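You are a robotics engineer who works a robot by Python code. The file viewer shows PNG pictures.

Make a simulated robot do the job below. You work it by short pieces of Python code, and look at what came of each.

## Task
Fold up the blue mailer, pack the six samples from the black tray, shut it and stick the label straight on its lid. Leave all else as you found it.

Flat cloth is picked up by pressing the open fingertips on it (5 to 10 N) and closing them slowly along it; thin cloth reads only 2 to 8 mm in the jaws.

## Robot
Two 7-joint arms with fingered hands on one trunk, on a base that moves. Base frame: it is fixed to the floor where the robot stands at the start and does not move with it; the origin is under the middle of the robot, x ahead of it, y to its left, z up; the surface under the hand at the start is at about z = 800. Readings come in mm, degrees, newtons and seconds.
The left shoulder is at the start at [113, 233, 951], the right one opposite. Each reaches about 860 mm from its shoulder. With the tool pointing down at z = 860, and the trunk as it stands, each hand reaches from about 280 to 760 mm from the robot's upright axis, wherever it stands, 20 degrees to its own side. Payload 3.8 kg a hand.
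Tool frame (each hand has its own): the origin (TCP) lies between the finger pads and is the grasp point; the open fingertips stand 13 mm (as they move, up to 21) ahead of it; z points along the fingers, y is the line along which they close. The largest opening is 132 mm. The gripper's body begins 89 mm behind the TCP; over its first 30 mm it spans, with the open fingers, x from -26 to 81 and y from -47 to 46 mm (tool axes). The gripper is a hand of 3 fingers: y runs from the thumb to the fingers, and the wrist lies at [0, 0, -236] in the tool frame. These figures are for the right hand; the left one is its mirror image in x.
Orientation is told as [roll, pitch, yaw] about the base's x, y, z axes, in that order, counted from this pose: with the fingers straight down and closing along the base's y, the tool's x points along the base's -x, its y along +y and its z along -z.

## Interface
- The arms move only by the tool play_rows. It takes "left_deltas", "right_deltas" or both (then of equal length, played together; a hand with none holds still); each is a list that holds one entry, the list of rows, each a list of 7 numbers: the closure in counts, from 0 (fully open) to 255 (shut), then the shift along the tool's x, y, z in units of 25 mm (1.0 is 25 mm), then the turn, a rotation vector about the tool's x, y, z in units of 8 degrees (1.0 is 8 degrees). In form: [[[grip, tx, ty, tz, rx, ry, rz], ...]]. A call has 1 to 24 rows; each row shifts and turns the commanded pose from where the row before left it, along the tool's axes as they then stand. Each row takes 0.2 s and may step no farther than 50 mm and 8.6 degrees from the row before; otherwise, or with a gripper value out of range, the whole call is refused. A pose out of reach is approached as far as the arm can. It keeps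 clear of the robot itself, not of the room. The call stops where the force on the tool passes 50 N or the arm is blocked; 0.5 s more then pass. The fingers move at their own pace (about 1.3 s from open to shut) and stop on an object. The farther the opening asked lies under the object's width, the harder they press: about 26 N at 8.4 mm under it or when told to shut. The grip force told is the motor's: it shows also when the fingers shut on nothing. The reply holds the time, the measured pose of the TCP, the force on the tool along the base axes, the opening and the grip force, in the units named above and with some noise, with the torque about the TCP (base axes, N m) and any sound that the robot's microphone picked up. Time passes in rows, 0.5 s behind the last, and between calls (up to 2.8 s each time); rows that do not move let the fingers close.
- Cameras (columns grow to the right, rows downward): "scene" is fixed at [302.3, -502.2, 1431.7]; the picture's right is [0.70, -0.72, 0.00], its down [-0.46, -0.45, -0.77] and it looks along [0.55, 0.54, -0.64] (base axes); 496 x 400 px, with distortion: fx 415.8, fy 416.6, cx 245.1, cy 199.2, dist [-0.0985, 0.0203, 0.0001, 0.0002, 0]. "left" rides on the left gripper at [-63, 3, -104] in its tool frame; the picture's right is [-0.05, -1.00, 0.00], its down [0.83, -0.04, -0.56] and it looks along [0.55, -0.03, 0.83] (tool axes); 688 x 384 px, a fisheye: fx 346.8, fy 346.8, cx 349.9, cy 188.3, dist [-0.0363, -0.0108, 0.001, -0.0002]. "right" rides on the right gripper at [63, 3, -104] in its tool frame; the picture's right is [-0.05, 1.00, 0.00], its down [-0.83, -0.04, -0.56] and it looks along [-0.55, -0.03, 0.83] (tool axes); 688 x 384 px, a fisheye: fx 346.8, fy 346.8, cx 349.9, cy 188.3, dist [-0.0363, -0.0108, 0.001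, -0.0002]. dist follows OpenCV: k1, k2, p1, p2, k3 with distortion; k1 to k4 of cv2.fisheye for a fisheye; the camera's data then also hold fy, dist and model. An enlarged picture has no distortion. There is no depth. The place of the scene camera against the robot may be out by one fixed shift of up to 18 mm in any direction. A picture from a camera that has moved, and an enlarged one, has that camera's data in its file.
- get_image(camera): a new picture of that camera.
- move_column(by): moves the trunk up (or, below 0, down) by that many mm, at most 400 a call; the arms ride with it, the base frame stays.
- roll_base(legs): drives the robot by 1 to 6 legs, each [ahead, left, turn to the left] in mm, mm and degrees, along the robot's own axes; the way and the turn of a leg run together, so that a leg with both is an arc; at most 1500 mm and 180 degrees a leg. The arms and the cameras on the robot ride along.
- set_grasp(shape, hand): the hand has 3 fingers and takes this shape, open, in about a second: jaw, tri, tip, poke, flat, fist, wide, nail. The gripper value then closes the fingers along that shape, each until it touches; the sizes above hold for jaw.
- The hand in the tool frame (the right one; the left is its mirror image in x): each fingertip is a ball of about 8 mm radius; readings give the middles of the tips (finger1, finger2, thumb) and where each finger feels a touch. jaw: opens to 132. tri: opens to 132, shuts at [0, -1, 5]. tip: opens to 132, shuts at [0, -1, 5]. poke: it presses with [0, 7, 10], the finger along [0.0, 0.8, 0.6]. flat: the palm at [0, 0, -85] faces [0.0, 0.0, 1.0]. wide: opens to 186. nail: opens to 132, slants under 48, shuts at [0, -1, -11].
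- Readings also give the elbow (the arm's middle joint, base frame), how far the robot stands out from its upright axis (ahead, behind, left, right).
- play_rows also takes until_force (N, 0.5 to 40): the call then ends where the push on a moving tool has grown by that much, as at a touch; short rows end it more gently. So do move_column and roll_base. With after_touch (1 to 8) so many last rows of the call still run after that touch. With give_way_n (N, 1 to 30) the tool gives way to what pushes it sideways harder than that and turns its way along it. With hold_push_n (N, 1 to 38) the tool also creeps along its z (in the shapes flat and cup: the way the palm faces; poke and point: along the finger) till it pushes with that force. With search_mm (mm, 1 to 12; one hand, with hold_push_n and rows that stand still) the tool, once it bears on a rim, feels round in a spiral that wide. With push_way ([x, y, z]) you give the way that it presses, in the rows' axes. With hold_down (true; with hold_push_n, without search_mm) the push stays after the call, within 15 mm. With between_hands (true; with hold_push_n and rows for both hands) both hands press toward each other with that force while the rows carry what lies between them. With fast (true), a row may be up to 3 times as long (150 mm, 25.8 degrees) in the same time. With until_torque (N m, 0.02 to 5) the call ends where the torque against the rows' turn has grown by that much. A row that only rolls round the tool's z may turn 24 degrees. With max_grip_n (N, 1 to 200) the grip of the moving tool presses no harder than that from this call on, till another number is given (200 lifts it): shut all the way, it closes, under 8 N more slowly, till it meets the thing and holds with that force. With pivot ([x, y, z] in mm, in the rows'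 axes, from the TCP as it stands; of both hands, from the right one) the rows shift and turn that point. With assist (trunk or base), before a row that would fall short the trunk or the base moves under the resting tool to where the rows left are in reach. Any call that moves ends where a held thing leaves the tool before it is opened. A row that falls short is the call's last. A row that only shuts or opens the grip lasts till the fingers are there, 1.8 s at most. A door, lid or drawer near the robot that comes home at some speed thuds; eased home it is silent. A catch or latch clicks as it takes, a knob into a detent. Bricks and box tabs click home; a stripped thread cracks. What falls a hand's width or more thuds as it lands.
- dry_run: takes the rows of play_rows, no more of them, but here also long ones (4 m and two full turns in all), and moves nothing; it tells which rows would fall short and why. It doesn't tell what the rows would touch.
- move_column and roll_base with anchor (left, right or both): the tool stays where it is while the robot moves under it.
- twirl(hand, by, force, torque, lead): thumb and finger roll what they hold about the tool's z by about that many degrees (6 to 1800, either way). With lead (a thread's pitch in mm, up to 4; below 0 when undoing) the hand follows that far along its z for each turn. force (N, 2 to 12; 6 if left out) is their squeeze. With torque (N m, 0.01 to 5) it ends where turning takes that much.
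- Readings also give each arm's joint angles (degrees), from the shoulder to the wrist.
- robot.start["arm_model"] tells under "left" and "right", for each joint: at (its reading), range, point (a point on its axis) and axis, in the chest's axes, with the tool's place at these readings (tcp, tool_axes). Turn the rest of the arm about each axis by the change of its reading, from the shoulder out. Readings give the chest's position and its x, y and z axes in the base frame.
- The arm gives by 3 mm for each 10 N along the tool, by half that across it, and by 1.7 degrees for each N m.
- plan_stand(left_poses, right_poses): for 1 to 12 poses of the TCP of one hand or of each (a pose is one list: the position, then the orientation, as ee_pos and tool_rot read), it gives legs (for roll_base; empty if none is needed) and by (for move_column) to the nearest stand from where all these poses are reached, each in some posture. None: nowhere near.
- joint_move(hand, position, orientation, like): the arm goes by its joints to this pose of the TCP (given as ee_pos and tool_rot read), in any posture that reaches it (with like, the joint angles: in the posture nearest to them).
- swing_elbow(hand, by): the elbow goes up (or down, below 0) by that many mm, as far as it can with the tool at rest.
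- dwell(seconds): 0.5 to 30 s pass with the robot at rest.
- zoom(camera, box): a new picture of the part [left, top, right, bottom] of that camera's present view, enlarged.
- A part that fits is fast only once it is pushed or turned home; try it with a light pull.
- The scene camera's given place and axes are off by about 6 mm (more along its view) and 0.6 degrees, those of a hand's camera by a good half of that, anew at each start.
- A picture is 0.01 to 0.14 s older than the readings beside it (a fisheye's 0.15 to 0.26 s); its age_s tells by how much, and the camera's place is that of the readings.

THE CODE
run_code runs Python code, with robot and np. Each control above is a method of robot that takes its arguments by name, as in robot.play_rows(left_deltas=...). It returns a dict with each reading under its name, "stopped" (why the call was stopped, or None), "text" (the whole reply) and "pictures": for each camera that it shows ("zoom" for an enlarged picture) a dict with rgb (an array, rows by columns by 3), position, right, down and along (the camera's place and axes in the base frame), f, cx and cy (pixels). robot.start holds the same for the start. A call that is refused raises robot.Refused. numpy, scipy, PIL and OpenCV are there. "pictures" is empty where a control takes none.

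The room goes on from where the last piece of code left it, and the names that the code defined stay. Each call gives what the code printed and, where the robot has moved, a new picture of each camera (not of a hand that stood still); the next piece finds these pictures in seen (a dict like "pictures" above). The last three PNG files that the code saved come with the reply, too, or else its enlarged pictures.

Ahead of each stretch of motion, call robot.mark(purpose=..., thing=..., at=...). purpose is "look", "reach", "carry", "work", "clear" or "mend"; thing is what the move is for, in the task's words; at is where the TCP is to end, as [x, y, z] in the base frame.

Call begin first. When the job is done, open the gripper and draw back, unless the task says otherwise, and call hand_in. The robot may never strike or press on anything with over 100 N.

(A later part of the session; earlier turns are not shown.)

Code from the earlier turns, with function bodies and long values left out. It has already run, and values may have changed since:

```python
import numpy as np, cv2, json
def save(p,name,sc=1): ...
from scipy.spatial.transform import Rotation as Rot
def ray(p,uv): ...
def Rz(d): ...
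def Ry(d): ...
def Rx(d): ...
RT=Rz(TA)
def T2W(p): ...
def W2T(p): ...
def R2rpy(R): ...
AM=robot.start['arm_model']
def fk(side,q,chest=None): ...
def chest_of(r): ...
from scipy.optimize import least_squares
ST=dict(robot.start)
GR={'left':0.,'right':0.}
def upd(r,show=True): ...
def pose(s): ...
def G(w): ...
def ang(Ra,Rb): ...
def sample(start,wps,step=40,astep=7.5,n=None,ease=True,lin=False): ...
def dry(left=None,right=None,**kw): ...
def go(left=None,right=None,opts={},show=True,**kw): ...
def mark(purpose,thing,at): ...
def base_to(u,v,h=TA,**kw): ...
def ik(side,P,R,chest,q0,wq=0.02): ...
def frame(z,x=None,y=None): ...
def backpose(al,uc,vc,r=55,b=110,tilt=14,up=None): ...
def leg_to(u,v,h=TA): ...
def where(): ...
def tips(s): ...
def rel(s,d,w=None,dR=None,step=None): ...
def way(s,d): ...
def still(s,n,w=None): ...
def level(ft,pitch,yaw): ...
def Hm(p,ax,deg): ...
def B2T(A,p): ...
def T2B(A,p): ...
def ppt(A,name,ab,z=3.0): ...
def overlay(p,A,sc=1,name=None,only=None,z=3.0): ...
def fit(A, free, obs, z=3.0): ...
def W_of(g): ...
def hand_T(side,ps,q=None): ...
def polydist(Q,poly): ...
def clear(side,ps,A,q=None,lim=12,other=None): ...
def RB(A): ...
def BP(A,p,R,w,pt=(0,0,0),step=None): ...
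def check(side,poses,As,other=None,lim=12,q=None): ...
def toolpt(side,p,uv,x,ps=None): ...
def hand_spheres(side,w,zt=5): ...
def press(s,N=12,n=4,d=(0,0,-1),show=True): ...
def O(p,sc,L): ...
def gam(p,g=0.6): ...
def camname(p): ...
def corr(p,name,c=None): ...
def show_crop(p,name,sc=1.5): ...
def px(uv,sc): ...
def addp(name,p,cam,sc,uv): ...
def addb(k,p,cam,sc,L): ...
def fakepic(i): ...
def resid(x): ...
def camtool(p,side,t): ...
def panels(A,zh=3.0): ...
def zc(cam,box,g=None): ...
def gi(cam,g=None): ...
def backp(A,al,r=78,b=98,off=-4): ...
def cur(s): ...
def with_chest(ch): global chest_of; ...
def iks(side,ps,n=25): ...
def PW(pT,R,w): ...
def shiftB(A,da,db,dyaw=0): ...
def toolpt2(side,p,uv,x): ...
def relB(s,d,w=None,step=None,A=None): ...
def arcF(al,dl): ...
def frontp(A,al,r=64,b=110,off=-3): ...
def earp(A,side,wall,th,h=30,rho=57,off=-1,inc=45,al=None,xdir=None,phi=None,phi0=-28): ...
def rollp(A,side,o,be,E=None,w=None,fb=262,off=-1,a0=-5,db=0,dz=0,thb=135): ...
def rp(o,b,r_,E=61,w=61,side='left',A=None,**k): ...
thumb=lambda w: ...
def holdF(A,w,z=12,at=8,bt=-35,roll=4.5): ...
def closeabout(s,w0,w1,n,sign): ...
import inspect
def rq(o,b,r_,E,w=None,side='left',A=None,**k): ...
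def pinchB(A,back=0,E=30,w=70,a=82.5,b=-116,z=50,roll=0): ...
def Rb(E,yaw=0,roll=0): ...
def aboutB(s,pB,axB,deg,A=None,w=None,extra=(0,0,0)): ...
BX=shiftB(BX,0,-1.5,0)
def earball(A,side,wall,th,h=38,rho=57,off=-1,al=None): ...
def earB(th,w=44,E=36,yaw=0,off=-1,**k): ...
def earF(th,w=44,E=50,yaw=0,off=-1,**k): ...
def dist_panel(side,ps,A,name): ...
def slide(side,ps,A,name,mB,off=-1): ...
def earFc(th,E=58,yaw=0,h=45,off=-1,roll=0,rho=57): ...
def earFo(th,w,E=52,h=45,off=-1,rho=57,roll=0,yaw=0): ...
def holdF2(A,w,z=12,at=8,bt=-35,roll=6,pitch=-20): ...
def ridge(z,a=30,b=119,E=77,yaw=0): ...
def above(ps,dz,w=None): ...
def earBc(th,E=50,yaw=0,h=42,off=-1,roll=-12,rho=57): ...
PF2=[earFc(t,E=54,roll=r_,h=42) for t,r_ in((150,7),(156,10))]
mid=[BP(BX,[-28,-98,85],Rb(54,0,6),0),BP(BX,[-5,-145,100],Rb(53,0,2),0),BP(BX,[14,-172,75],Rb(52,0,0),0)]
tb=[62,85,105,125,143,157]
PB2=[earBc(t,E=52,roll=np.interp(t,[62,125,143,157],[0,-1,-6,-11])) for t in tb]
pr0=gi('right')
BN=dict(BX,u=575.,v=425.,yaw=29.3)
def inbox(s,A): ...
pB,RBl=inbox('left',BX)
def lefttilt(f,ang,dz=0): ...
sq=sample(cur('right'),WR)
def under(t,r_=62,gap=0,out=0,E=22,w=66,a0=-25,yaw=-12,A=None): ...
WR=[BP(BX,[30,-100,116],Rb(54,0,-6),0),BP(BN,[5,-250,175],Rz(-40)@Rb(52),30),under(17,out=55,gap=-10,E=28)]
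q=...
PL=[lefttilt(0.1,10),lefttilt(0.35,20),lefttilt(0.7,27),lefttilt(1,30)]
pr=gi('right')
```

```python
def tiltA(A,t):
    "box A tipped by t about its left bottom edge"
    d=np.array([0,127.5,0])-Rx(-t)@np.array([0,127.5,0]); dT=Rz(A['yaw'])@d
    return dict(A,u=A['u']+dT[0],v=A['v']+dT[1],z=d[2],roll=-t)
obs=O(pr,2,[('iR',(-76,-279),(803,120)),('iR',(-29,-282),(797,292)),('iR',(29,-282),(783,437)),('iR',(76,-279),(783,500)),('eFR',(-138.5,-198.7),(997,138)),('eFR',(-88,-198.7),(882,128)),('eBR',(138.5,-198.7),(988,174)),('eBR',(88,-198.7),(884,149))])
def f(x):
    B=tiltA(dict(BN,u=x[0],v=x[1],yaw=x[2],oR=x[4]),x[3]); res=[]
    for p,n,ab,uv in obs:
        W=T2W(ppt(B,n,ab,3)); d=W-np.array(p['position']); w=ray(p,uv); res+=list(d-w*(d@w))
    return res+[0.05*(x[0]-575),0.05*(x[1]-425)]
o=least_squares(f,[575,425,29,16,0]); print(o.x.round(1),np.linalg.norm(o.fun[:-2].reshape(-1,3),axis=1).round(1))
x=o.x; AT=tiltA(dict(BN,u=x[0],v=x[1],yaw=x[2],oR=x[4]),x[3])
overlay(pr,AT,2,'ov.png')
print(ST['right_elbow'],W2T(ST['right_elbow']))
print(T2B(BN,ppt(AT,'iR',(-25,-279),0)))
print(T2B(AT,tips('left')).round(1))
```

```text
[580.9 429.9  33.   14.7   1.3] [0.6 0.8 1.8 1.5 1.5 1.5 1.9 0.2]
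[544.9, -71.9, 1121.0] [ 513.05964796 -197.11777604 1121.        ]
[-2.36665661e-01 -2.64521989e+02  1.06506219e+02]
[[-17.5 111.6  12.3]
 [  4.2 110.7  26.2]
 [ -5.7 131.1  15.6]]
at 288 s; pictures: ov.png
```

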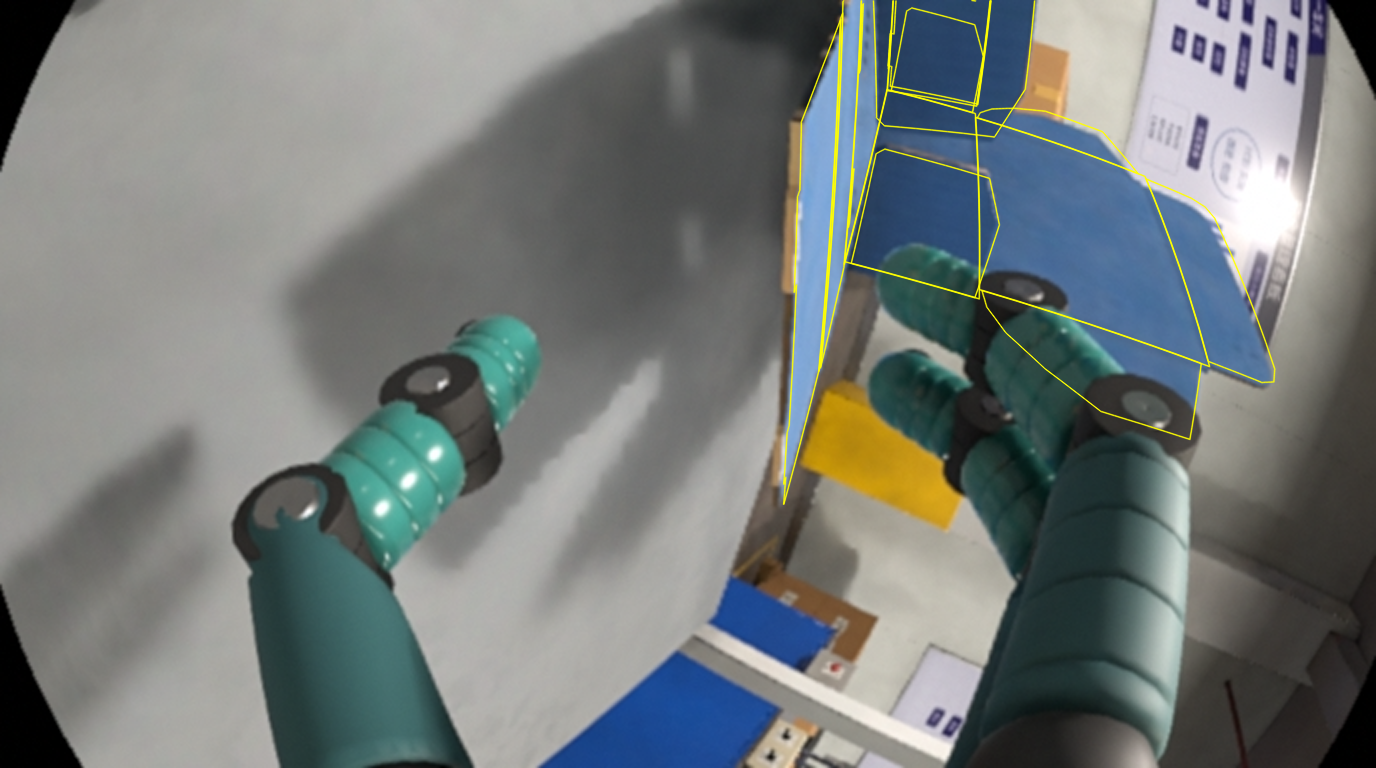

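```python
mark('reach','blue mailer: right side panel',pose('right')[0])
r=upd(robot.swing_elbow(hand='right',by=-105))
print(W2T(ST['right_elbow']))
BN.update(u=x[0],v=x[1],yaw=x[2])
WR=[under(17.5,out=42,gap=12,E=24,w=62,yaw=-14),under(17.5,gap=7,E=22,w=62,yaw=-14)]
r=dry(right=WR)
q=ST['right_joint angles']
for ps in WR:
    q,e,ea=ik('right',ps[0],ps[1],chest_of(ST),q); pts=fk('right',q,chest_of(ST))[2]@RT; print(q.round(),round(e),'elbow',pts[3].round(),'wrist',pts[5].round(),clear('right',ps,tiltA(dict(BN,oR=1),17.5),q,20))
```

```text
t 288.0 stopped: None
  > left_touch: [[-11.3, 4.7, 3.0], [12.4, 7.5, 3.2], [-0.2, -3.5, 3.5]]
  > right hand out of reach, approached as far as the arm can: row 1
  L T [504.4 533.  820.9] rpyT [  36.1   31.7 -132.5] F_T [-3.5  0.9  8.1] w 9.4 gf 21.3 q [91, 78, -69, 140, 39, -55, 17]
  R T [709.5 129.8 919.3] rpyT [57.6 -7.4 21.9] F_T [ 0.4  1.4 -0.8] w 63.2 gf 0.0 q [123, 112, -108, 95, 165, -67, -104]
[ 513.05964796 -197.11777604 1121.        ]
dry 4 rows: right hand would fall short: row 1, 2, 3 (row 1: joint 5 at its end (1 is at the shoulder); short by 16.0 mm and 3.0 degrees; another posture of the arm reaches the last pose; with assist the robot looks for a place from which the rows are in reach)
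right fingertips at the last pose, as now bent (base frame): [[620.0, 353.0, 906.0], [641.0, 366.0, 905.0], [647.0, 333.0, 832.0]]
[ 44.  96. -26.  84. 164. -71. -96.] 0 elbow [ 541. -192. 1041.] wrist [798. -55. 976.] []
[ 43.  94. -26.  92. 164. -64. -96.] 0 elbow [ 541. -192. 1032.] wrist [776. -22. 960.] ['iR/f+tip 7', 'iR/f+ 8']
at 288 s; pictures: scene
```

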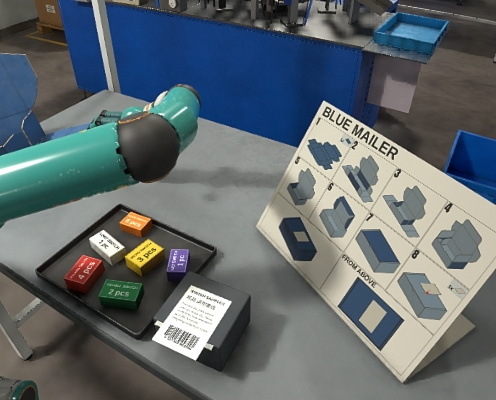

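```python
CMD={}
_cur0=cur
def cur(s):
    if CMD.get(s) is not None: return (CMD[s][0],CMD[s][1],GR[s])
    return _cur0(s)
CMD['right']=under(17,out=55,gap=-10,E=28,A=dict(BN,u=575.,v=425.,yaw=29.3))
print(np.linalg.norm(CMD['right'][0]-pose('right')[0]),ang(CMD['right'][1],pose('right')[1]))
for E0,yw in((24,-14),(30,-14),(30,0),(36,-14)):
    WR=[under(17.5,out=42,gap=12,E=E0,w=62,yaw=yw),under(17.5,gap=7,E=min(E0,26),w=62,yaw=yw)]
    print(E0,yw); r=dry(right=WR,step=12,astep=3)
```

```text
19.19794657467359 9.622848910806104
24 -14
dry 8 rows: right hand would fall short: row 2, 3, 4 (row 2: joint 3, 5 at its end (1 is at the shoulder); short by 14.0 mm and 2.0 degrees; another posture of the arm reaches the last pose; with assist the robot looks for a place from which the rows are in reach)
right fingertips at the last pose, as now bent (base frame): [[615.0, 354.0, 919.0], [634.0, 368.0, 921.0], [656.0, 335.0, 851.0]]
30 -14
dry 8 rows: right hand would fall short: row 2 (row 2: joint 3, 5 at its end (1 is at the shoulder); short by 9.0 mm and 1.0 degrees; another posture of the arm reaches the last pose; with assist the robot looks for a place from which the rows are in reach)
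right fingertips at the last pose, as now bent (base frame): [[615.0, 354.0, 919.0], [634.0, 368.0, 922.0], [657.0, 333.0, 852.0]]
30 0
dry 11 rows: right hand would fall short: row 2, 3, 4 (row 2: joint 3, 5 at its end (1 is at the shoulder); short by 9.0 mm and 2.0 degrees; another posture of the arm reaches the last pose; with assist the robot looks for a place from which the rows are in reach)
right fingertips at the last pose, as now bent (base frame): [[617.0, 352.0, 920.0], [632.0, 370.0, 921.0], [663.0, 339.0, 853.0]]
36 -14
dry 8 rows: every row is in reach
right fingertips at the last pose, as now bent (base frame): [[615.0, 354.0, 919.0], [634.0, 368.0, 921.0], [657.0, 333.0, 852.0]]
at 288 s; pictures: scene
```

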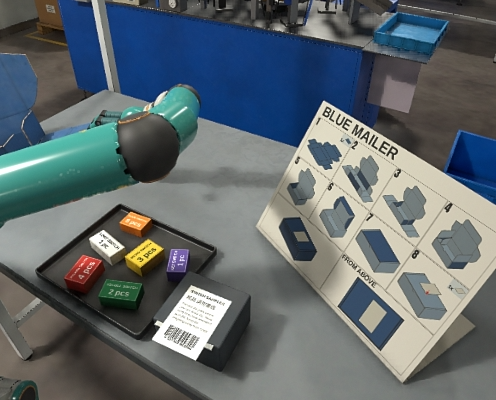

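```python
CMD['right']=None
print([ (j['range']) for j in robot.start['arm_model']['right']['joints']] if 'joints' in robot.start['arm_model']['right'] else robot.start['arm_model']['right'].keys())
def manifold(side,ps,q0,q3s):
    q=np.array(q0,float); out=[]
    for q3 in q3s:
        def f(x):
            qq=np.r_[x[:2],q3,x[2:]]; P,R,_=fk(side,qq,chest_of(ST)); return np.r_[P-ps[0],Rot.from_matrix(R@ps[1].T).as_rotvec()*200]
        o=least_squares(f,np.r_[q[:2],q[3:]]); q=np.r_[o.x[:2],q3,o.x[2:]]; pts=fk(side,q,chest_of(ST))[2]@RT
        print(q.round().astype(int).tolist(),'err',round(np.linalg.norm(o.fun),1),'elbow',pts[3].round())
manifold('right',pose('right'),ST['right_joint angles'],[-108,-95,-80,-65,-50,-35,-20,0])
```

```text
dict_keys(['at', 'range', 'point', 'axis', 'slides', 'tcp', 'tool_axes'])
[122, 112, -108, 95, 165, -67, -104] err 0.0 elbow [ 515. -199. 1121.]
[109, 112, -95, 95, 166, -67, -104] err 0.0 elbow [ 515. -199. 1122.]
[94, 112, -80, 95, 168, -67, -105] err 0.0 elbow [ 515. -199. 1123.]
[78, 112, -65, 95, 169, -67, -105] err 0.0 elbow [ 515. -198. 1124.]
[63, 112, -50, 94, 170, -67, -106] err 0.0 elbow [ 515. -197. 1126.]
[47, 112, -35, 93, 172, -67, -106] err 0.0 elbow [ 515. -195. 1128.]
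[31, 114, -20, 92, 174, -67, -108] err 0.0 elbow [ 515. -192. 1134.]
[14, 111, 0, 90, 171, -69, -105] err 3.3 elbow [ 518. -195. 1120.]
at 288 s; pictures: none, as the robot has not moved
```

```python
print(np.array(AM['right']['range']).tolist())
W1=under(17.5,out=45,gap=10,E=25,w=62,yaw=-14)
manifold('right',W1,[60,95,-40,85,160,-72,-98],[-50,-40,-30])
def ik_elbow(side,ps,q0,zel,q3):
    def f(q):
        P,R,pts=fk(side,q,chest_of(ST)); return np.r_[P-ps[0],Rot.from_matrix(R@ps[1].T).as_rotvec()*200,0.2*(pts[3][2]-zel),0.01*(q[2]-q3)]
    return least_squares(f,q0).x
for zel in (1020,1000,980):
    q1=ik_elbow('right',W1,[55,90,-38,85,155,-72,-98],zel,-35); print(zel,q1.round())
q1=ik_elbow('right',W1,[55,90,-38,85,155,-72,-98],1000,-35); q0=np.array(ST['right_joint angles'])
for t in np.linspace(0,1,7):
    q=q0+(q1-q0)*t; P,R,pts=fk('right',q,chest_of(ST)); print(T2B(BN,W2T(P)).round(),(pts@RT)[3].round(),clear('right',(P,R,G(62)),AT,q,40))
```

```text
[[-66.0, 170.0], [-23.0, 147.0], [-147.0, 147.0], [2.0, 144.0], [-164.0, 164.0], [-115.0, 115.0], [-172.0, 172.0]]
[62, 101, -50, 85, 171, -70, -102] err 0.0 elbow [ 545. -185. 1073.]
[54, 100, -40, 85, 169, -71, -100] err 0.0 elbow [ 543. -188. 1063.]
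[47, 98, -30, 84, 165, -71, -97] err 0.0 elbow [ 541. -191. 1051.]
1020 [ 38.  92. -14.  84. 156. -74. -90.]
1000 [ 36.  88.  -8.  84. 151. -75. -86.]
980 [ 35.  84.  -2.  84. 145. -78. -83.]
[ -57. -321.  119.] [ 514. -200. 1121.] ['iR/f+tip 37']
[ -43. -308.  117.] [ 532. -186. 1118.] ['iR/f+tip 28']
[ -33. -293.  111.] [ 547. -175. 1105.] ['iR/f+tip 20', 'iR/f+ 36']
[ -26. -282.  103.] [ 557. -169. 1083.] ['iR/f+tip 16', 'iR/f+ 26']
[ -23. -279.   95.] [ 560. -171. 1056.] ['iR/f+tip 10', 'iR/f+ 18']
[ -24. -290.   88.] [ 553. -180. 1027.] ['iR/f+tip 1', 'iR/f+ 18']
[ -30. -318.   82.] [ 536. -196. 1000.] ['iR/f+tip 19', 'table/thtip 37']
at 288 s; pictures: none, as the robot has not moved
```

```python
W1=under(17.5,out=78,gap=6,E=26,w=62,yaw=-14)
def f_(q,ps=W1):
    P,R,pts=fk('right',q,chest_of(ST)); return np.r_[P-ps[0],Rot.from_matrix(R@ps[1].T).as_rotvec()*200,0.05*(pts[3][2]-1010),0.05*(q[2]+30)]
for start in ([55,90,-38,85,155,-72,-98],):
    q1=least_squares(f_,start).x; print(q1.round())
for t in np.linspace(0,1,9):
    q=q0+(q1-q0)*t; P,R,pts=fk('right',q,chest_of(ST)); print(T2B(BN,W2T(P)).round(),(pts@RT)[3].round(),(pts@RT)[5].round(),clear('right',(P,R,G(62)),AT,q,45))
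print(R2rpy(pose('right')[1]),ST['right_tool_rot'])
```

```text
[ 39.  91. -11.  78. 153. -80. -89.]
[ -57. -321.  119.] [ 514. -200. 1121.] [ 768.  -61. 1045.] ['iR/f+tip 37']
[ -47. -318.  120.] [ 526. -190. 1120.] [ 779.  -47. 1053.] ['iR/f+tip 36']
[ -38. -313.  120.] [ 537. -182. 1115.] [ 790.  -34. 1055.] ['iR/f+tip 33']
[ -30. -308.  117.] [ 546. -176. 1104.] [ 798.  -24. 1053.] ['iR/f+tip 29']
[ -25. -305.  113.] [ 553. -172. 1090.] [ 806.  -18. 1046.] ['iR/f+tip 25', 'iR/f+ 44']
[ -22. -306.  109.] [ 556. -172. 1073.] [ 811.  -20. 1036.] ['iR/f+tip 22', 'iR/f+ 42']
[ -21. -313.  104.] [ 556. -176. 1054.] [ 815.  -31. 1024.] ['iR/f+tip 23', 'iR/f+ 44']
[ -24. -327.  100.] [ 550. -183. 1035.] [ 817.  -51. 1012.] ['iR/f+tip 32']
[ -30. -349.   96.] [ 539. -194. 1017.] [ 815.  -80. 1000.] []
[57.6 -7.4 35.4] [57.6, -7.4, 35.4]
at 288 s; pictures: none, as the robot has not moved
```

```python
mark('reach','blue mailer: right side panel',W1[0])
r=upd(robot.joint_move(hand='right',position=W1[0].tolist(),orientation=R2rpy(W1[1]).tolist(),like=q1.tolist()))
print(W2T(ST['right_elbow']))
mark('work','blue mailer: tip it to lift the right panel',pose('left')[0])
pl_=aboutB('left',[0,127.5,0],[1,0,0],-3,A=BN,extra=(0,0,-1.2))
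go(left=[pl_],astep=2,ease=False)
pr=gi('right'); overlay(pr,tiltA(dict(BN,oR=1),17.5),2,'ov.png')
WR=[under(17.5,out=35,gap=9,E=23,w=62,yaw=-14),under(17.5,gap=6,E=22,w=62,yaw=-14)]
r=dry(right=WR,step=25)
```

```text
t 292.1 stopped: None
  > left_touch: [[-11.1, 4.7, 3.2], [12.3, 7.7, 2.5], [-0.1, -4.2, 3.9]]
  L T [506.  532.5 821.9] rpyT [  36.    31.8 -132.6] F_T [0.2 1.1 4.5] w 9.0 gf 21.9 q [90, 78, -69, 140, 39, -55, 17]
  R T [746.2 121.3 897.1] rpyT [64.  -0.3 19.1] F_T [ 0.4  0.7 -0.8] w 63.2 gf 0.0 q [38, 88, -6, 78, 150, -82, -87]
[ 540.98286589 -195.18285993 1004.3       ]
t 292.9 stopped: None
  > left_touch: [[-10.5, 4.7, 2.5], [12.4, 6.0, 3.9], [0.4, -4.5, 4.3]]
  > left joints allow a turn about the tool's z of: [250.0, -250.0]
  L T [504.4 533.9 820.7] rpyT [  39.4   30.9 -130.9] F_T [-0.3  1.5  7.6] w 9.5 gf 21.9 q [88, 80, -68, 140, 37, -51, 19]
  R T [746.  121.3 897. ] rpyT [64.  -0.2 19.1] F_T [0.  0.1 0.4] w 63.2 gf 0.0 q [38, 88, -6, 78, 150, -82, -87]
dry 5 rows: every row is in reach
right fingertips at the last pose, as now bent (base frame): [[621.0, 354.0, 907.0], [642.0, 366.0, 906.0], [648.0, 334.0, 832.0]]
at 293 s; pictures: scene, right, left, ov.png
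```

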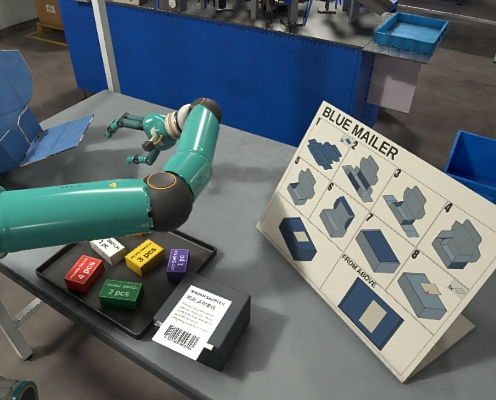

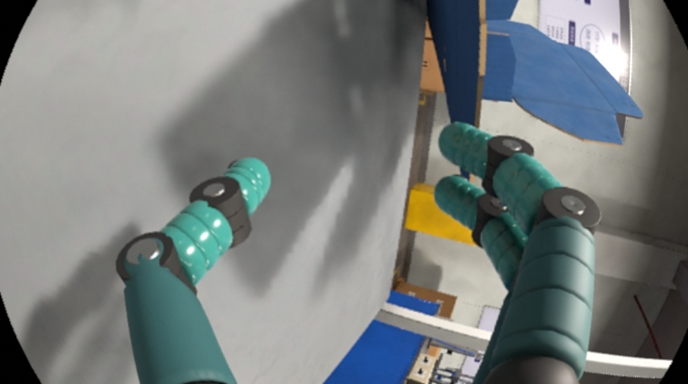

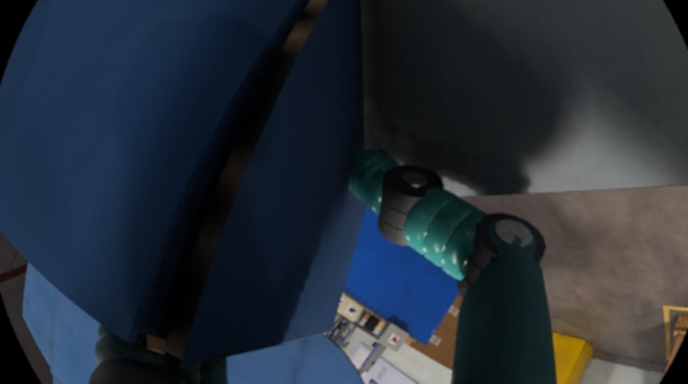

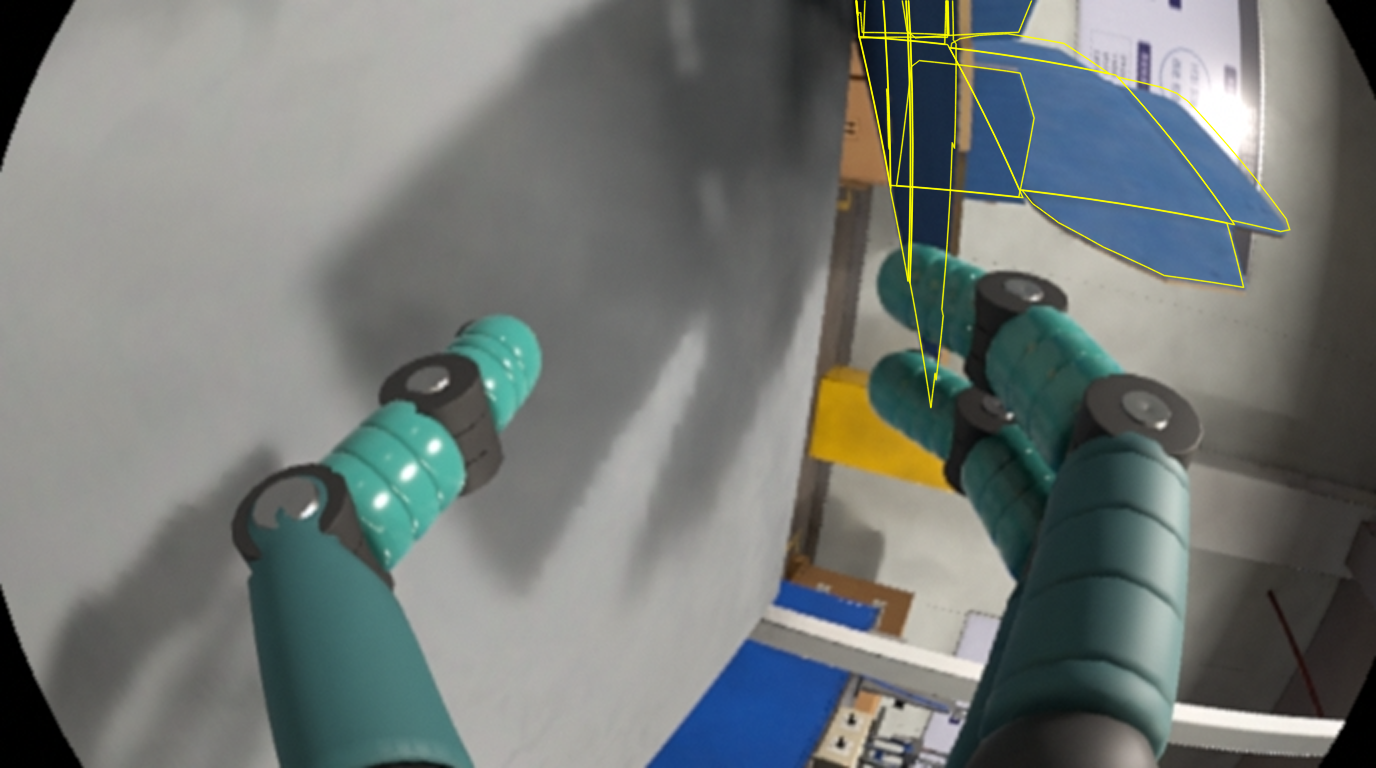

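```python
mark('reach','blue mailer: right side panel',WR[-1][0])
go(right=WR,step=25,show=False)
print(T2B(BN,tips('right')).round(1))
pr0=gi('right')
def ballR(b,z,E,w=62,a0=-28,yaw=-8,A=None):
    e=np.radians(E); R=Rz(yaw)@frame([0,np.cos(e),-np.sin(e)],x=[-1,0,0]); return BP(A or BN,[a0,b,z],R,w,pt=(0,w/2+8,5))
WR2=[ballR(-246,104,27,yaw=-11),ballR(-237,95,34,yaw=-6)]
cpin=T2B(BN,W2T(pose('left')[0]+pose('left')[1]@np.array([0,0,3.]))); print(cpin)
PL=[aboutB('left',cpin,[1,0,0],13,A=BN,extra=(0,-1.5,0)),aboutB('left',cpin,[1,0,0],26,A=BN,extra=(0,-3,-.5))]
q=ST['left_joint angles']
for ps in PL:
    q,e,ea=ik('left',ps[0],ps[1],chest_of(ST),q); print(round(e),round(ea),q.round())
r=dry(left=PL,right=WR2,astep=4)
overlay(pr0,tiltA(dict(BN,oR=1),17.5),2,'ov.png')
```

```text
[[ -36.7 -251.3  105.5]
 [ -14.9 -257.4  104.8]
 [ -33.8 -284.9   32. ]]
[ -5.87700753 127.34468681  18.01368807]
0 0 [ 97.  73. -71. 139.  45. -68.  13.]
0 0 [105.  64. -75. 136.  50. -82.  10.]
dry 8 rows: every row is in reach
left fingertips at the last pose, as now bent (base frame): [[369.0, 620.0, 811.0], [384.0, 633.0, 824.0], [362.0, 641.0, 817.0]]
right fingertips at the last pose, as now bent (base frame): [[608.0, 363.0, 896.0], [627.0, 378.0, 896.0], [647.0, 336.0, 831.0]]
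at 294 s; pictures: scene, right, ov.png
```

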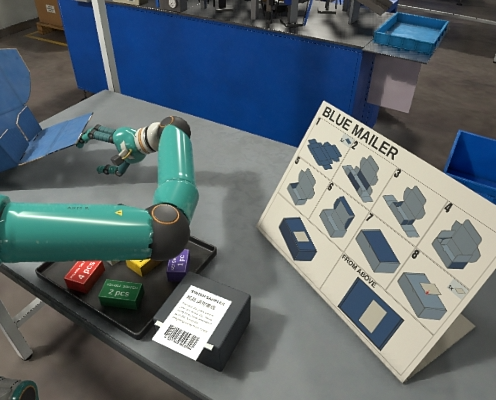

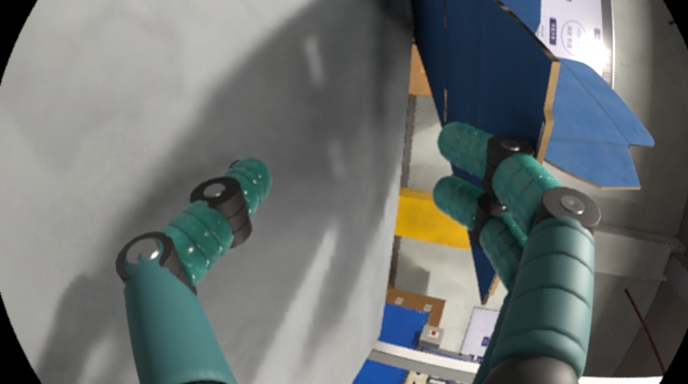

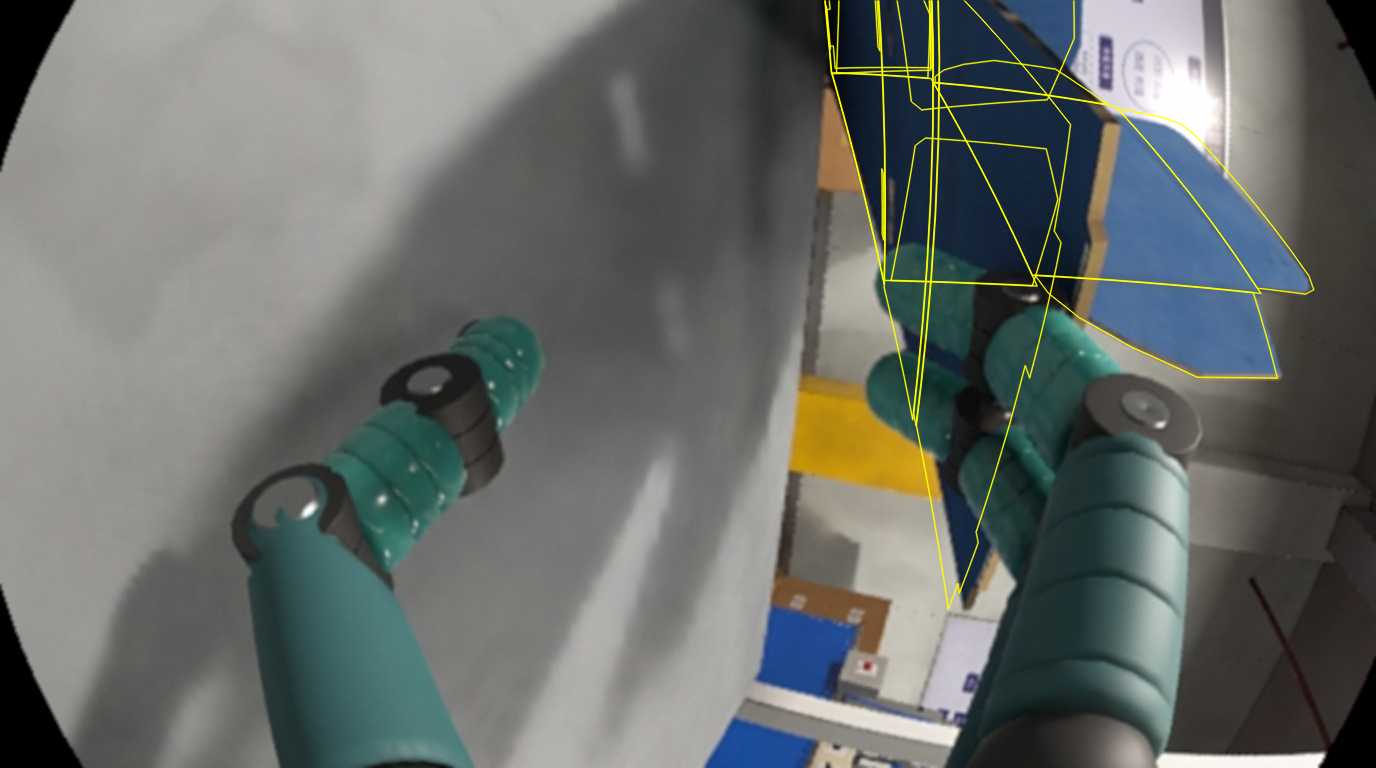

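```python
mark('work','blue mailer: right side panel',WR2[-1][0])
go(left=PL,right=WR2,astep=4)
print(T2B(BN,tips('left')).round(1),T2B(BN,tips('right')).round(1))
pr=gi('right'); overlay(pr,tiltA(dict(BN,oR=25,iR=12),5),2,'ov.png')
```

```text
t 296.2 stopped: None
  > left_touch: [[-14.3, 5.3, 6.1], [11.4, 1.0, 3.3], [1.8, -6.7, 3.9]]
  > right_touch: [[12.4, 62.3, -37.6], -, -]
  > left joints allow a turn about the tool's z of: [230.0, -200.0]
  > right joints allow a turn about the tool's z of: [260.0, -110.0]
  L T [506.1 529.1 823.1] rpyT [   9.6   34.5 -147.1] F_T [ 0.7 -0.8  7.2] w 8.4 gf 21.8 q [105, 65, -74, 136, 50, -82, 10]
  R T [698.2 193.7 865.5] rpyT [56.3  0.2 27. ] F_T [-0.  -0.5 -0.3] w 62.2 gf 0.1 q [47, 80, -9, 91, 133, -80, -74]
[[-17.3 114.1  14.3]
 [  1.9 116.5  27.8]
 [ -4.2 135.3  18.2]] [[ -38.4 -234.7   94.9]
 [ -16.  -237.8   94.3]
 [ -32.5 -281.6   29.4]]
at 296 s; pictures: scene, right, left, ov.png
```

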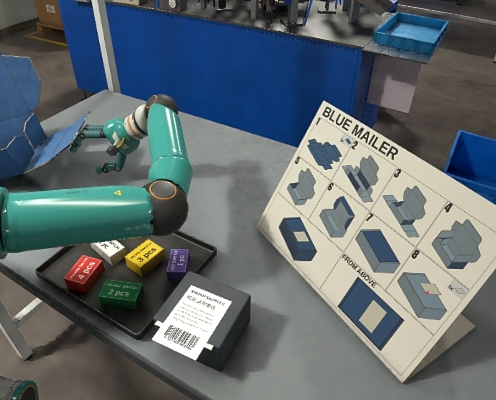

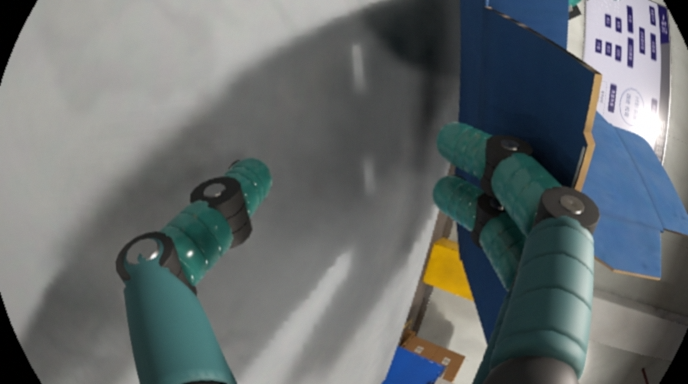

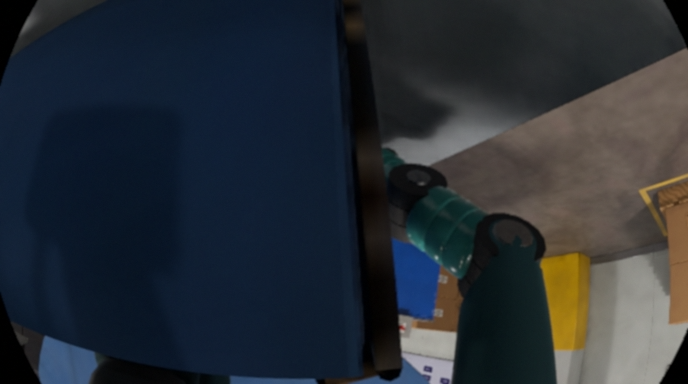

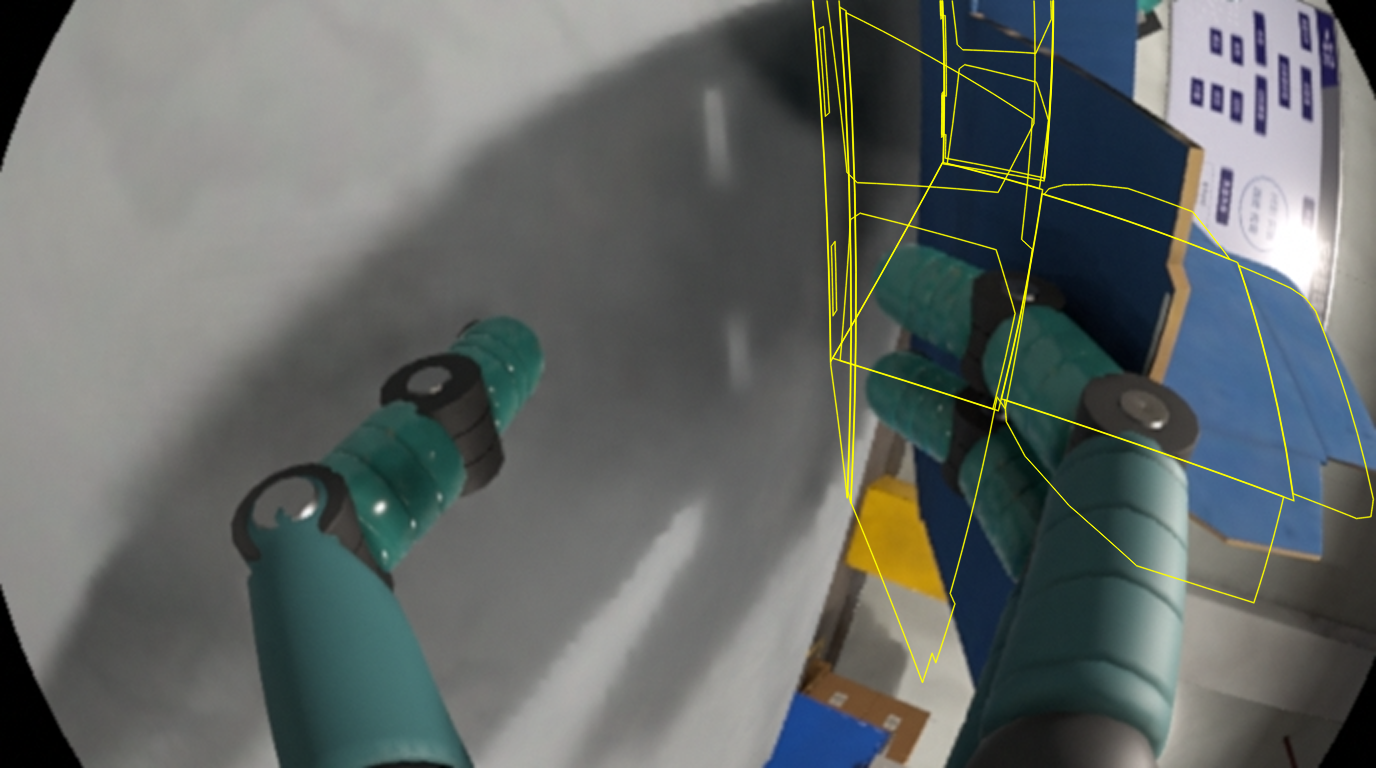

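```python
obs=O(pr,2,[('iR',(-76,-279,1.5),(1196,149)),('iR',(-58,-279,1.5),(1176,262)),('oR',(-83,-200,1.5),(975,14)),('lid',(315,-114,3),(1325,462)),('wR',(285,-179,3),(1320,552)),('wR',(226,-179,3),(1228,538))])
def f(x):
    B=tiltA(dict(BN,u=x[0],v=x[1],yaw=x[2],oR=x[4],iR=x[5]),x[3]); res=[]
    for p,n,ab,uv in obs:
        W=T2W(ppt(B,n,ab,ab[2])); d=W-np.array(p['position']); w=ray(p,uv); res+=list(d-w*(d@w))
    cp=T2B(B,W2T(pose('left')[0]+pose('left')[1]@np.array([0,0,3.])))
    return res+[0.5*(cp[0]+5.5),0.5*(cp[1]-121),0]
o=least_squares(f,[581,430,33,12,15,8]); print(o.x.round(1),np.linalg.norm(o.fun.reshape(-1,3),axis=1).round(1))
x=o.x; BN.update(u=x[0],v=x[1],yaw=x[2]); AT=tiltA(dict(BN,oR=x[4],iR=x[5]),x[3]); tt=x[3]
overlay(pr,AT,2,'ov.png')
print(T2B(BN,ppt(AT,'iR',(-40,-282),0)),T2B(BN,tips('right')).round(1),T2B(AT,tips('left')).round(1))
```

```text
[581.4 432.8  32.6  13.1  13.6   9.1] [1.1 2.3 3.6 2.  1.1 1.1 3.1]
[ -40.         -253.20562165  139.13526548] [[ -38.5 -237.2   94.9]
 [ -16.1 -240.1   94.3]
 [ -32.1 -284.    29.4]] [[-20.2 109.   10.4]
 [ -1.  108.4  24.1]
 [ -7.2 128.8  19. ]]
at 296 s; pictures: ov.png
```

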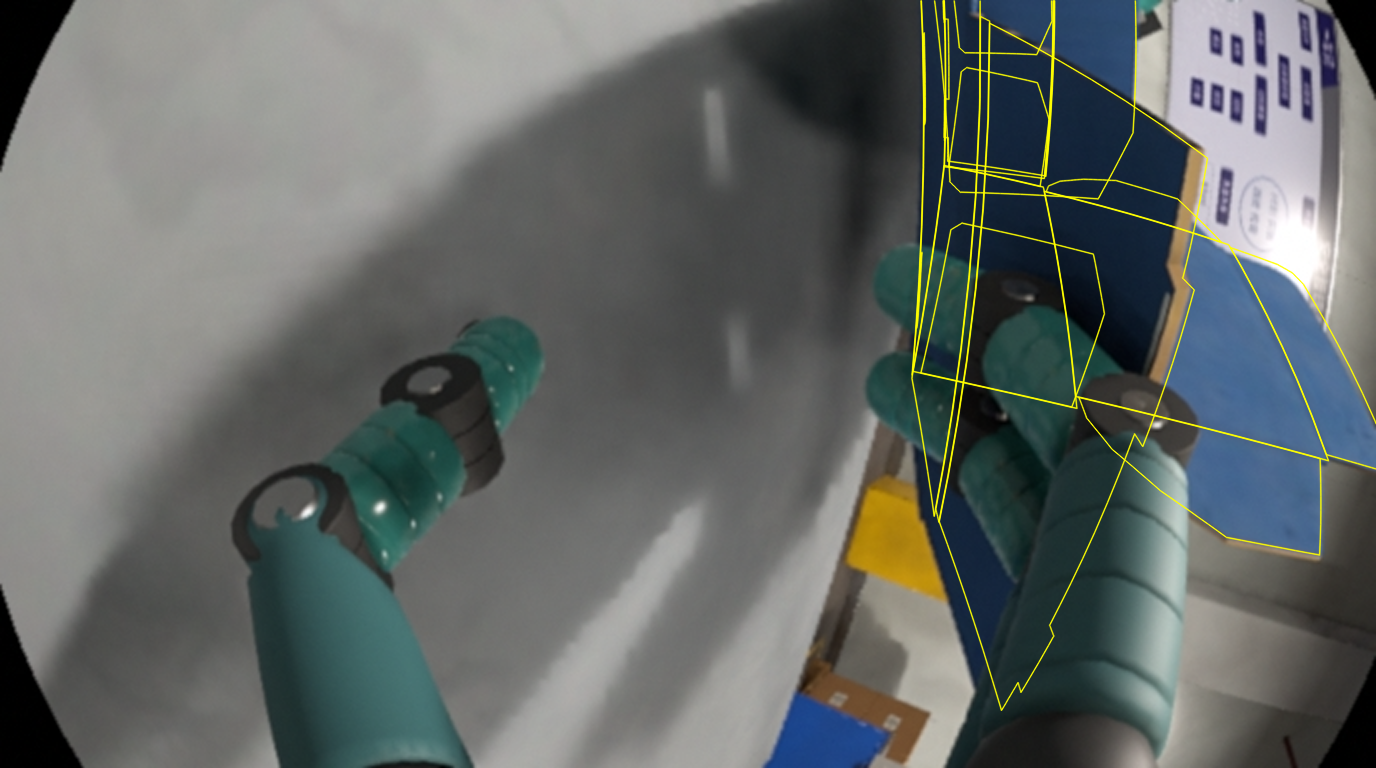

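```python
def RLh(p=6,yaw=0,roll=0): return Rz(yaw)@Ry(roll)@frame([0,-np.sin(np.radians(p)),-np.cos(np.radians(p))],y=[-1,0,0])
pB,RBl=inbox('left',BN); print(pB)
up=np.array([0,np.sin(np.radians(tt)),np.cos(np.radians(tt))])
WL=[BP(BN,pB+up*45,Ry(8)@RBl,38),BP(BN,pB+up*92,Rz(-15)@Ry(18)@RBl,38),BP(BN,[-8,85,135],RLh(5,40,-8),10),BP(BN,[0,28,100],RLh(3,6),0),BP(BN,[0,22,46],RLh(3),0)]
sq=sample((cur('left')[0],cur('left')[1],G(38)),WL)
othR=hand_T('right',(*pose('right'),G(62)),ST['right_joint angles'])
check('left',sq,AT,lim=12,other=othR)
print(clear('left',BP(BN,[0,22,14],RLh(3),0),dict(BN,oR=40),lim=30))
r=dry(left=WL)
```

```text
[-11.63812676 121.68258178  22.4       ]
0 [-11. 117.  41.]  [108, 67, -72, 135, 59, -81, 7] ['eFL/thtip 10', 'eFL/th 8', 'oL/thtip 8', 'oL/th 6']
1 [-12. 117.  74.]  [111, 70, -68, 130, 73, -80, -2] ['eFL/thtip 11', 'oL/thtip 8', 'oL/th 12', 'sL/thtip 10']
2 [-12. 117.  97.]  [113, 72, -65, 126, 84, -80, -14] []
3 [-12. 117. 111.]  [113, 73, -63, 121, 92, -81, -26] []
4 [-12. 113. 118.]  [115, 71, -63, 118, 94, -84, -33] []
5 [-11. 103. 122.]  [118, 67, -64, 116, 95, -88, -38] []
6 [-10.  89. 124.]  [120, 63, -65, 112, 96, -92, -43] []
7 [ -9.  74. 124.]  [123, 58, -66, 109, 96, -95, -49] []
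8 [ -8.  60. 123.]  [125, 54, -68, 106, 95, -98, -54] []
9 [ -7.  48. 120.]  [125, 51, -68, 103, 96, -98, -61] []
10 [ -5.  36. 113.]  [124, 49, -68, 100, 96, -98, -69] []
11 [ -3.  24. 103.]  [124, 47, -68, 97, 97, -97, -77] []
12 [-1. 14. 91.]  [123, 45, -68, 94, 97, -96, -85] []
13 [-0.  8. 77.]  [121, 43, -68, 91, 97, -96, -93] []
14 [ 0. 11. 44.]  [119, 42, -69, 92, 95, -93, -98] []
15 [-0. 14. 21.]  [117, 41, -70, 92, 93, -91, -100] ['base/f+tip 5']
['base/f-tip -1', 'base/f- 17', 'sL/cam 26', 'iL/cam 27', 'table/f-tip 2']
dry 16 rows: every row is in reach
left fingertips at the last pose, as now bent (base frame): [[433.0, 573.0, 841.0], [451.0, 558.0, 842.0], [457.0, 581.0, 840.0]]
at 296 s; pictures: scene
```

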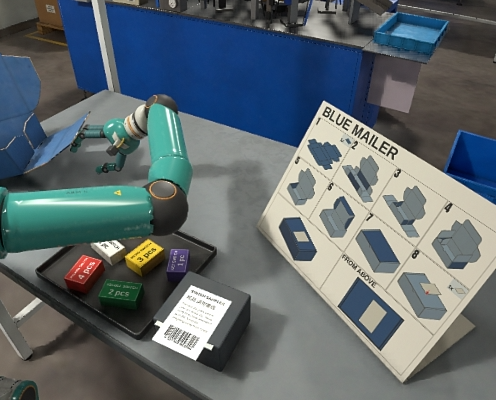

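```python
mark('reach','blue mailer: middle of the base',WL[-1][0])
u_=np.array(way('left',(0,0,1)))
rows=[[G(38)]+(u_*1.0/25).tolist()+[0,0,0]]*3
r=upd(robot.play_rows(left_deltas=[rows]),False); GR['left']=G(38)
print(ST['left_gripper_width'],ST['left_contact_force'])
go(left=WL,step=30,opts=dict(max_grip_n=200),show=False)
mark('work','blue mailer: hold it down',WL[-1][0]-np.array([0,0,32]))
r=upd(robot.play_rows(left_deltas=still('left',14),hold_push_n=18,push_way=way('left',(0,0,-1)),hold_down=True))
print(T2B(BN,tips('left')).round(1),T2B(BN,tips('right')).round(1))
pl=gi('left'); overlay(pl,dict(BN,oR=32,iR=20),2,'ov.png')
pr=gi('right'); overlay(pr,dict(BN,oR=32,iR=20),2,'ov2.png')
```

```text
36.7 [-2.7, 3.2, 6.4]
t 304.3 stopped: None
  > left_mean force: [-1.2, -0.52, 7.04]
  > left_touch: [[-11.9, -0.2, 5.6], -, -]
  > right_mean force: [0.55, -0.23, -0.79]
  > right_touch: [[12.3, 54.6, -4.0], -, -]
  > left joints allow a turn about the tool's z of: [70.0, -270.0]
  L T [567.4 447.9 814.5] rpyT [ -0.2   2.8 122.5] F_T [-3.9  0.6 18.8] w 0.0 gf 25.8 q [113, 39, -72, 92, 89, -89, -99]
  R T [697.5 192.7 865.5] rpyT [56.3  0.2 27. ] F_T [ 0.1 -1.2  0.2] w 62.3 gf 0.0 q [47, 79, -9, 90, 132, -80, -75]
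[[-5.9 31.2 11.3]
 [-4.1  9.1 11.5]
 [-3.2 19.9 13.2]] [[ -40.1 -237.1   95.8]
 [ -17.2 -240.5   94.3]
 [ -33.3 -284.4   29.4]]
at 304 s; pictures: scene, left, ov.png, ov2.png
```

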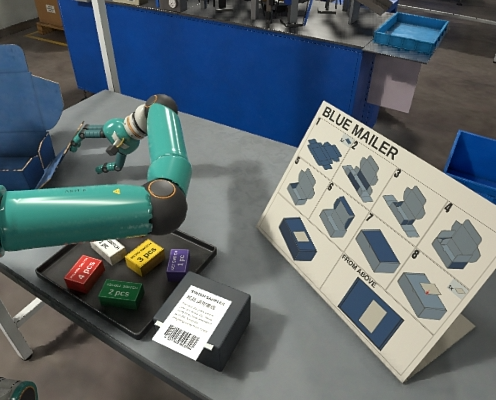

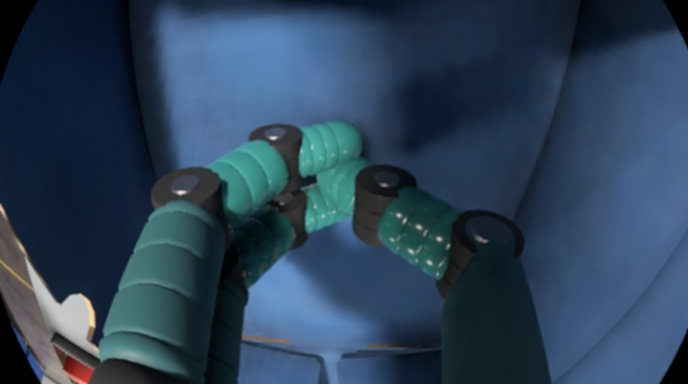

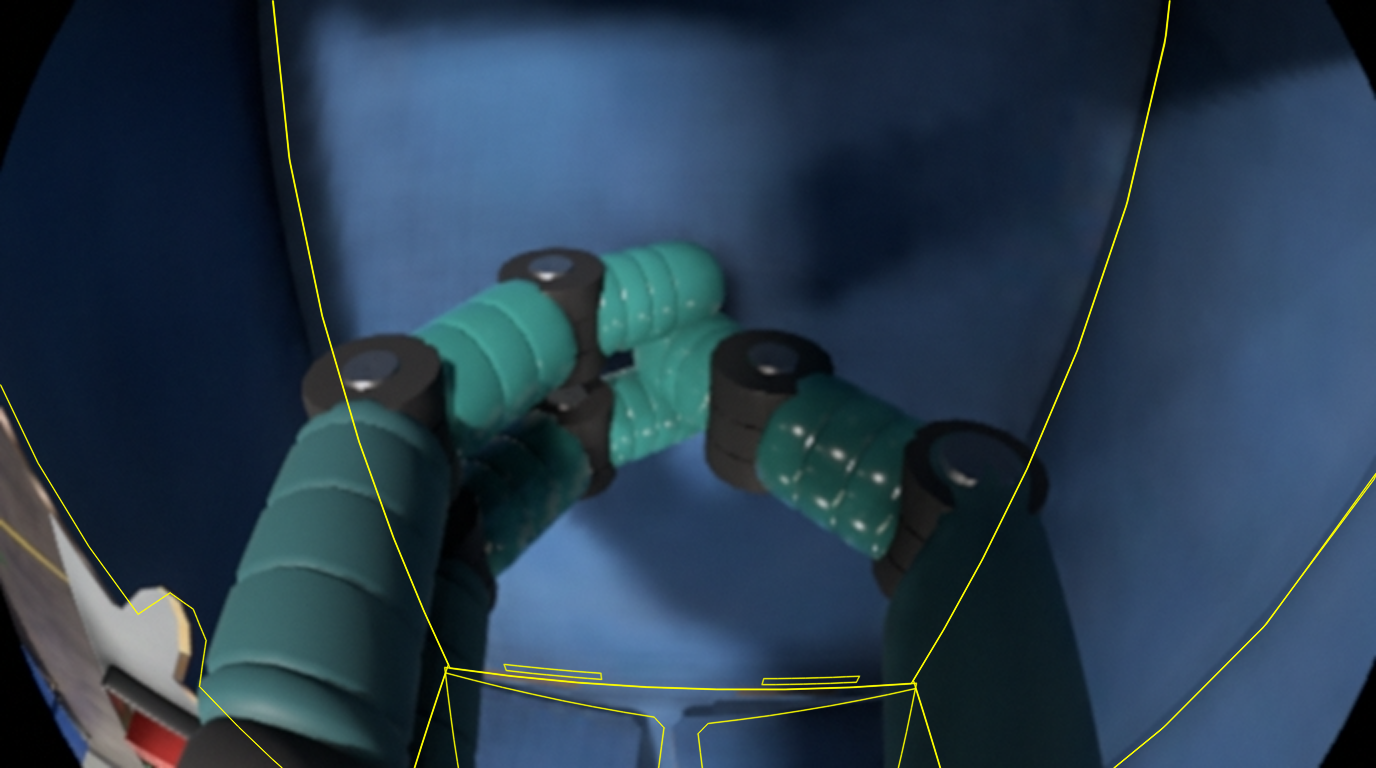

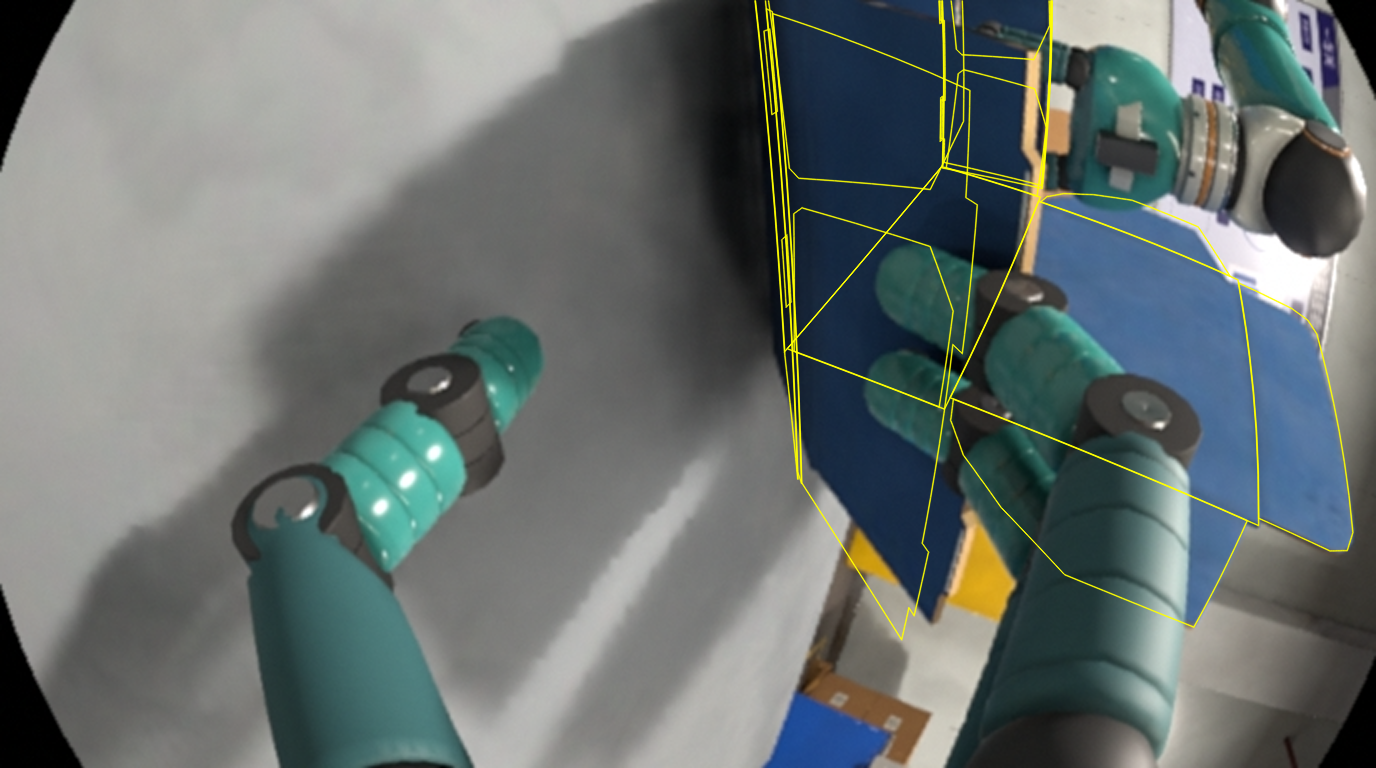

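```python
z1=zc('left',[190,270,500,384],0.6); save(z1,'z1.png')
z2=zc('scene',[0,40,130,200]); save(z2,'z2.png')
```

```text
at 304 s; pictures: z1.png, z2.png
```

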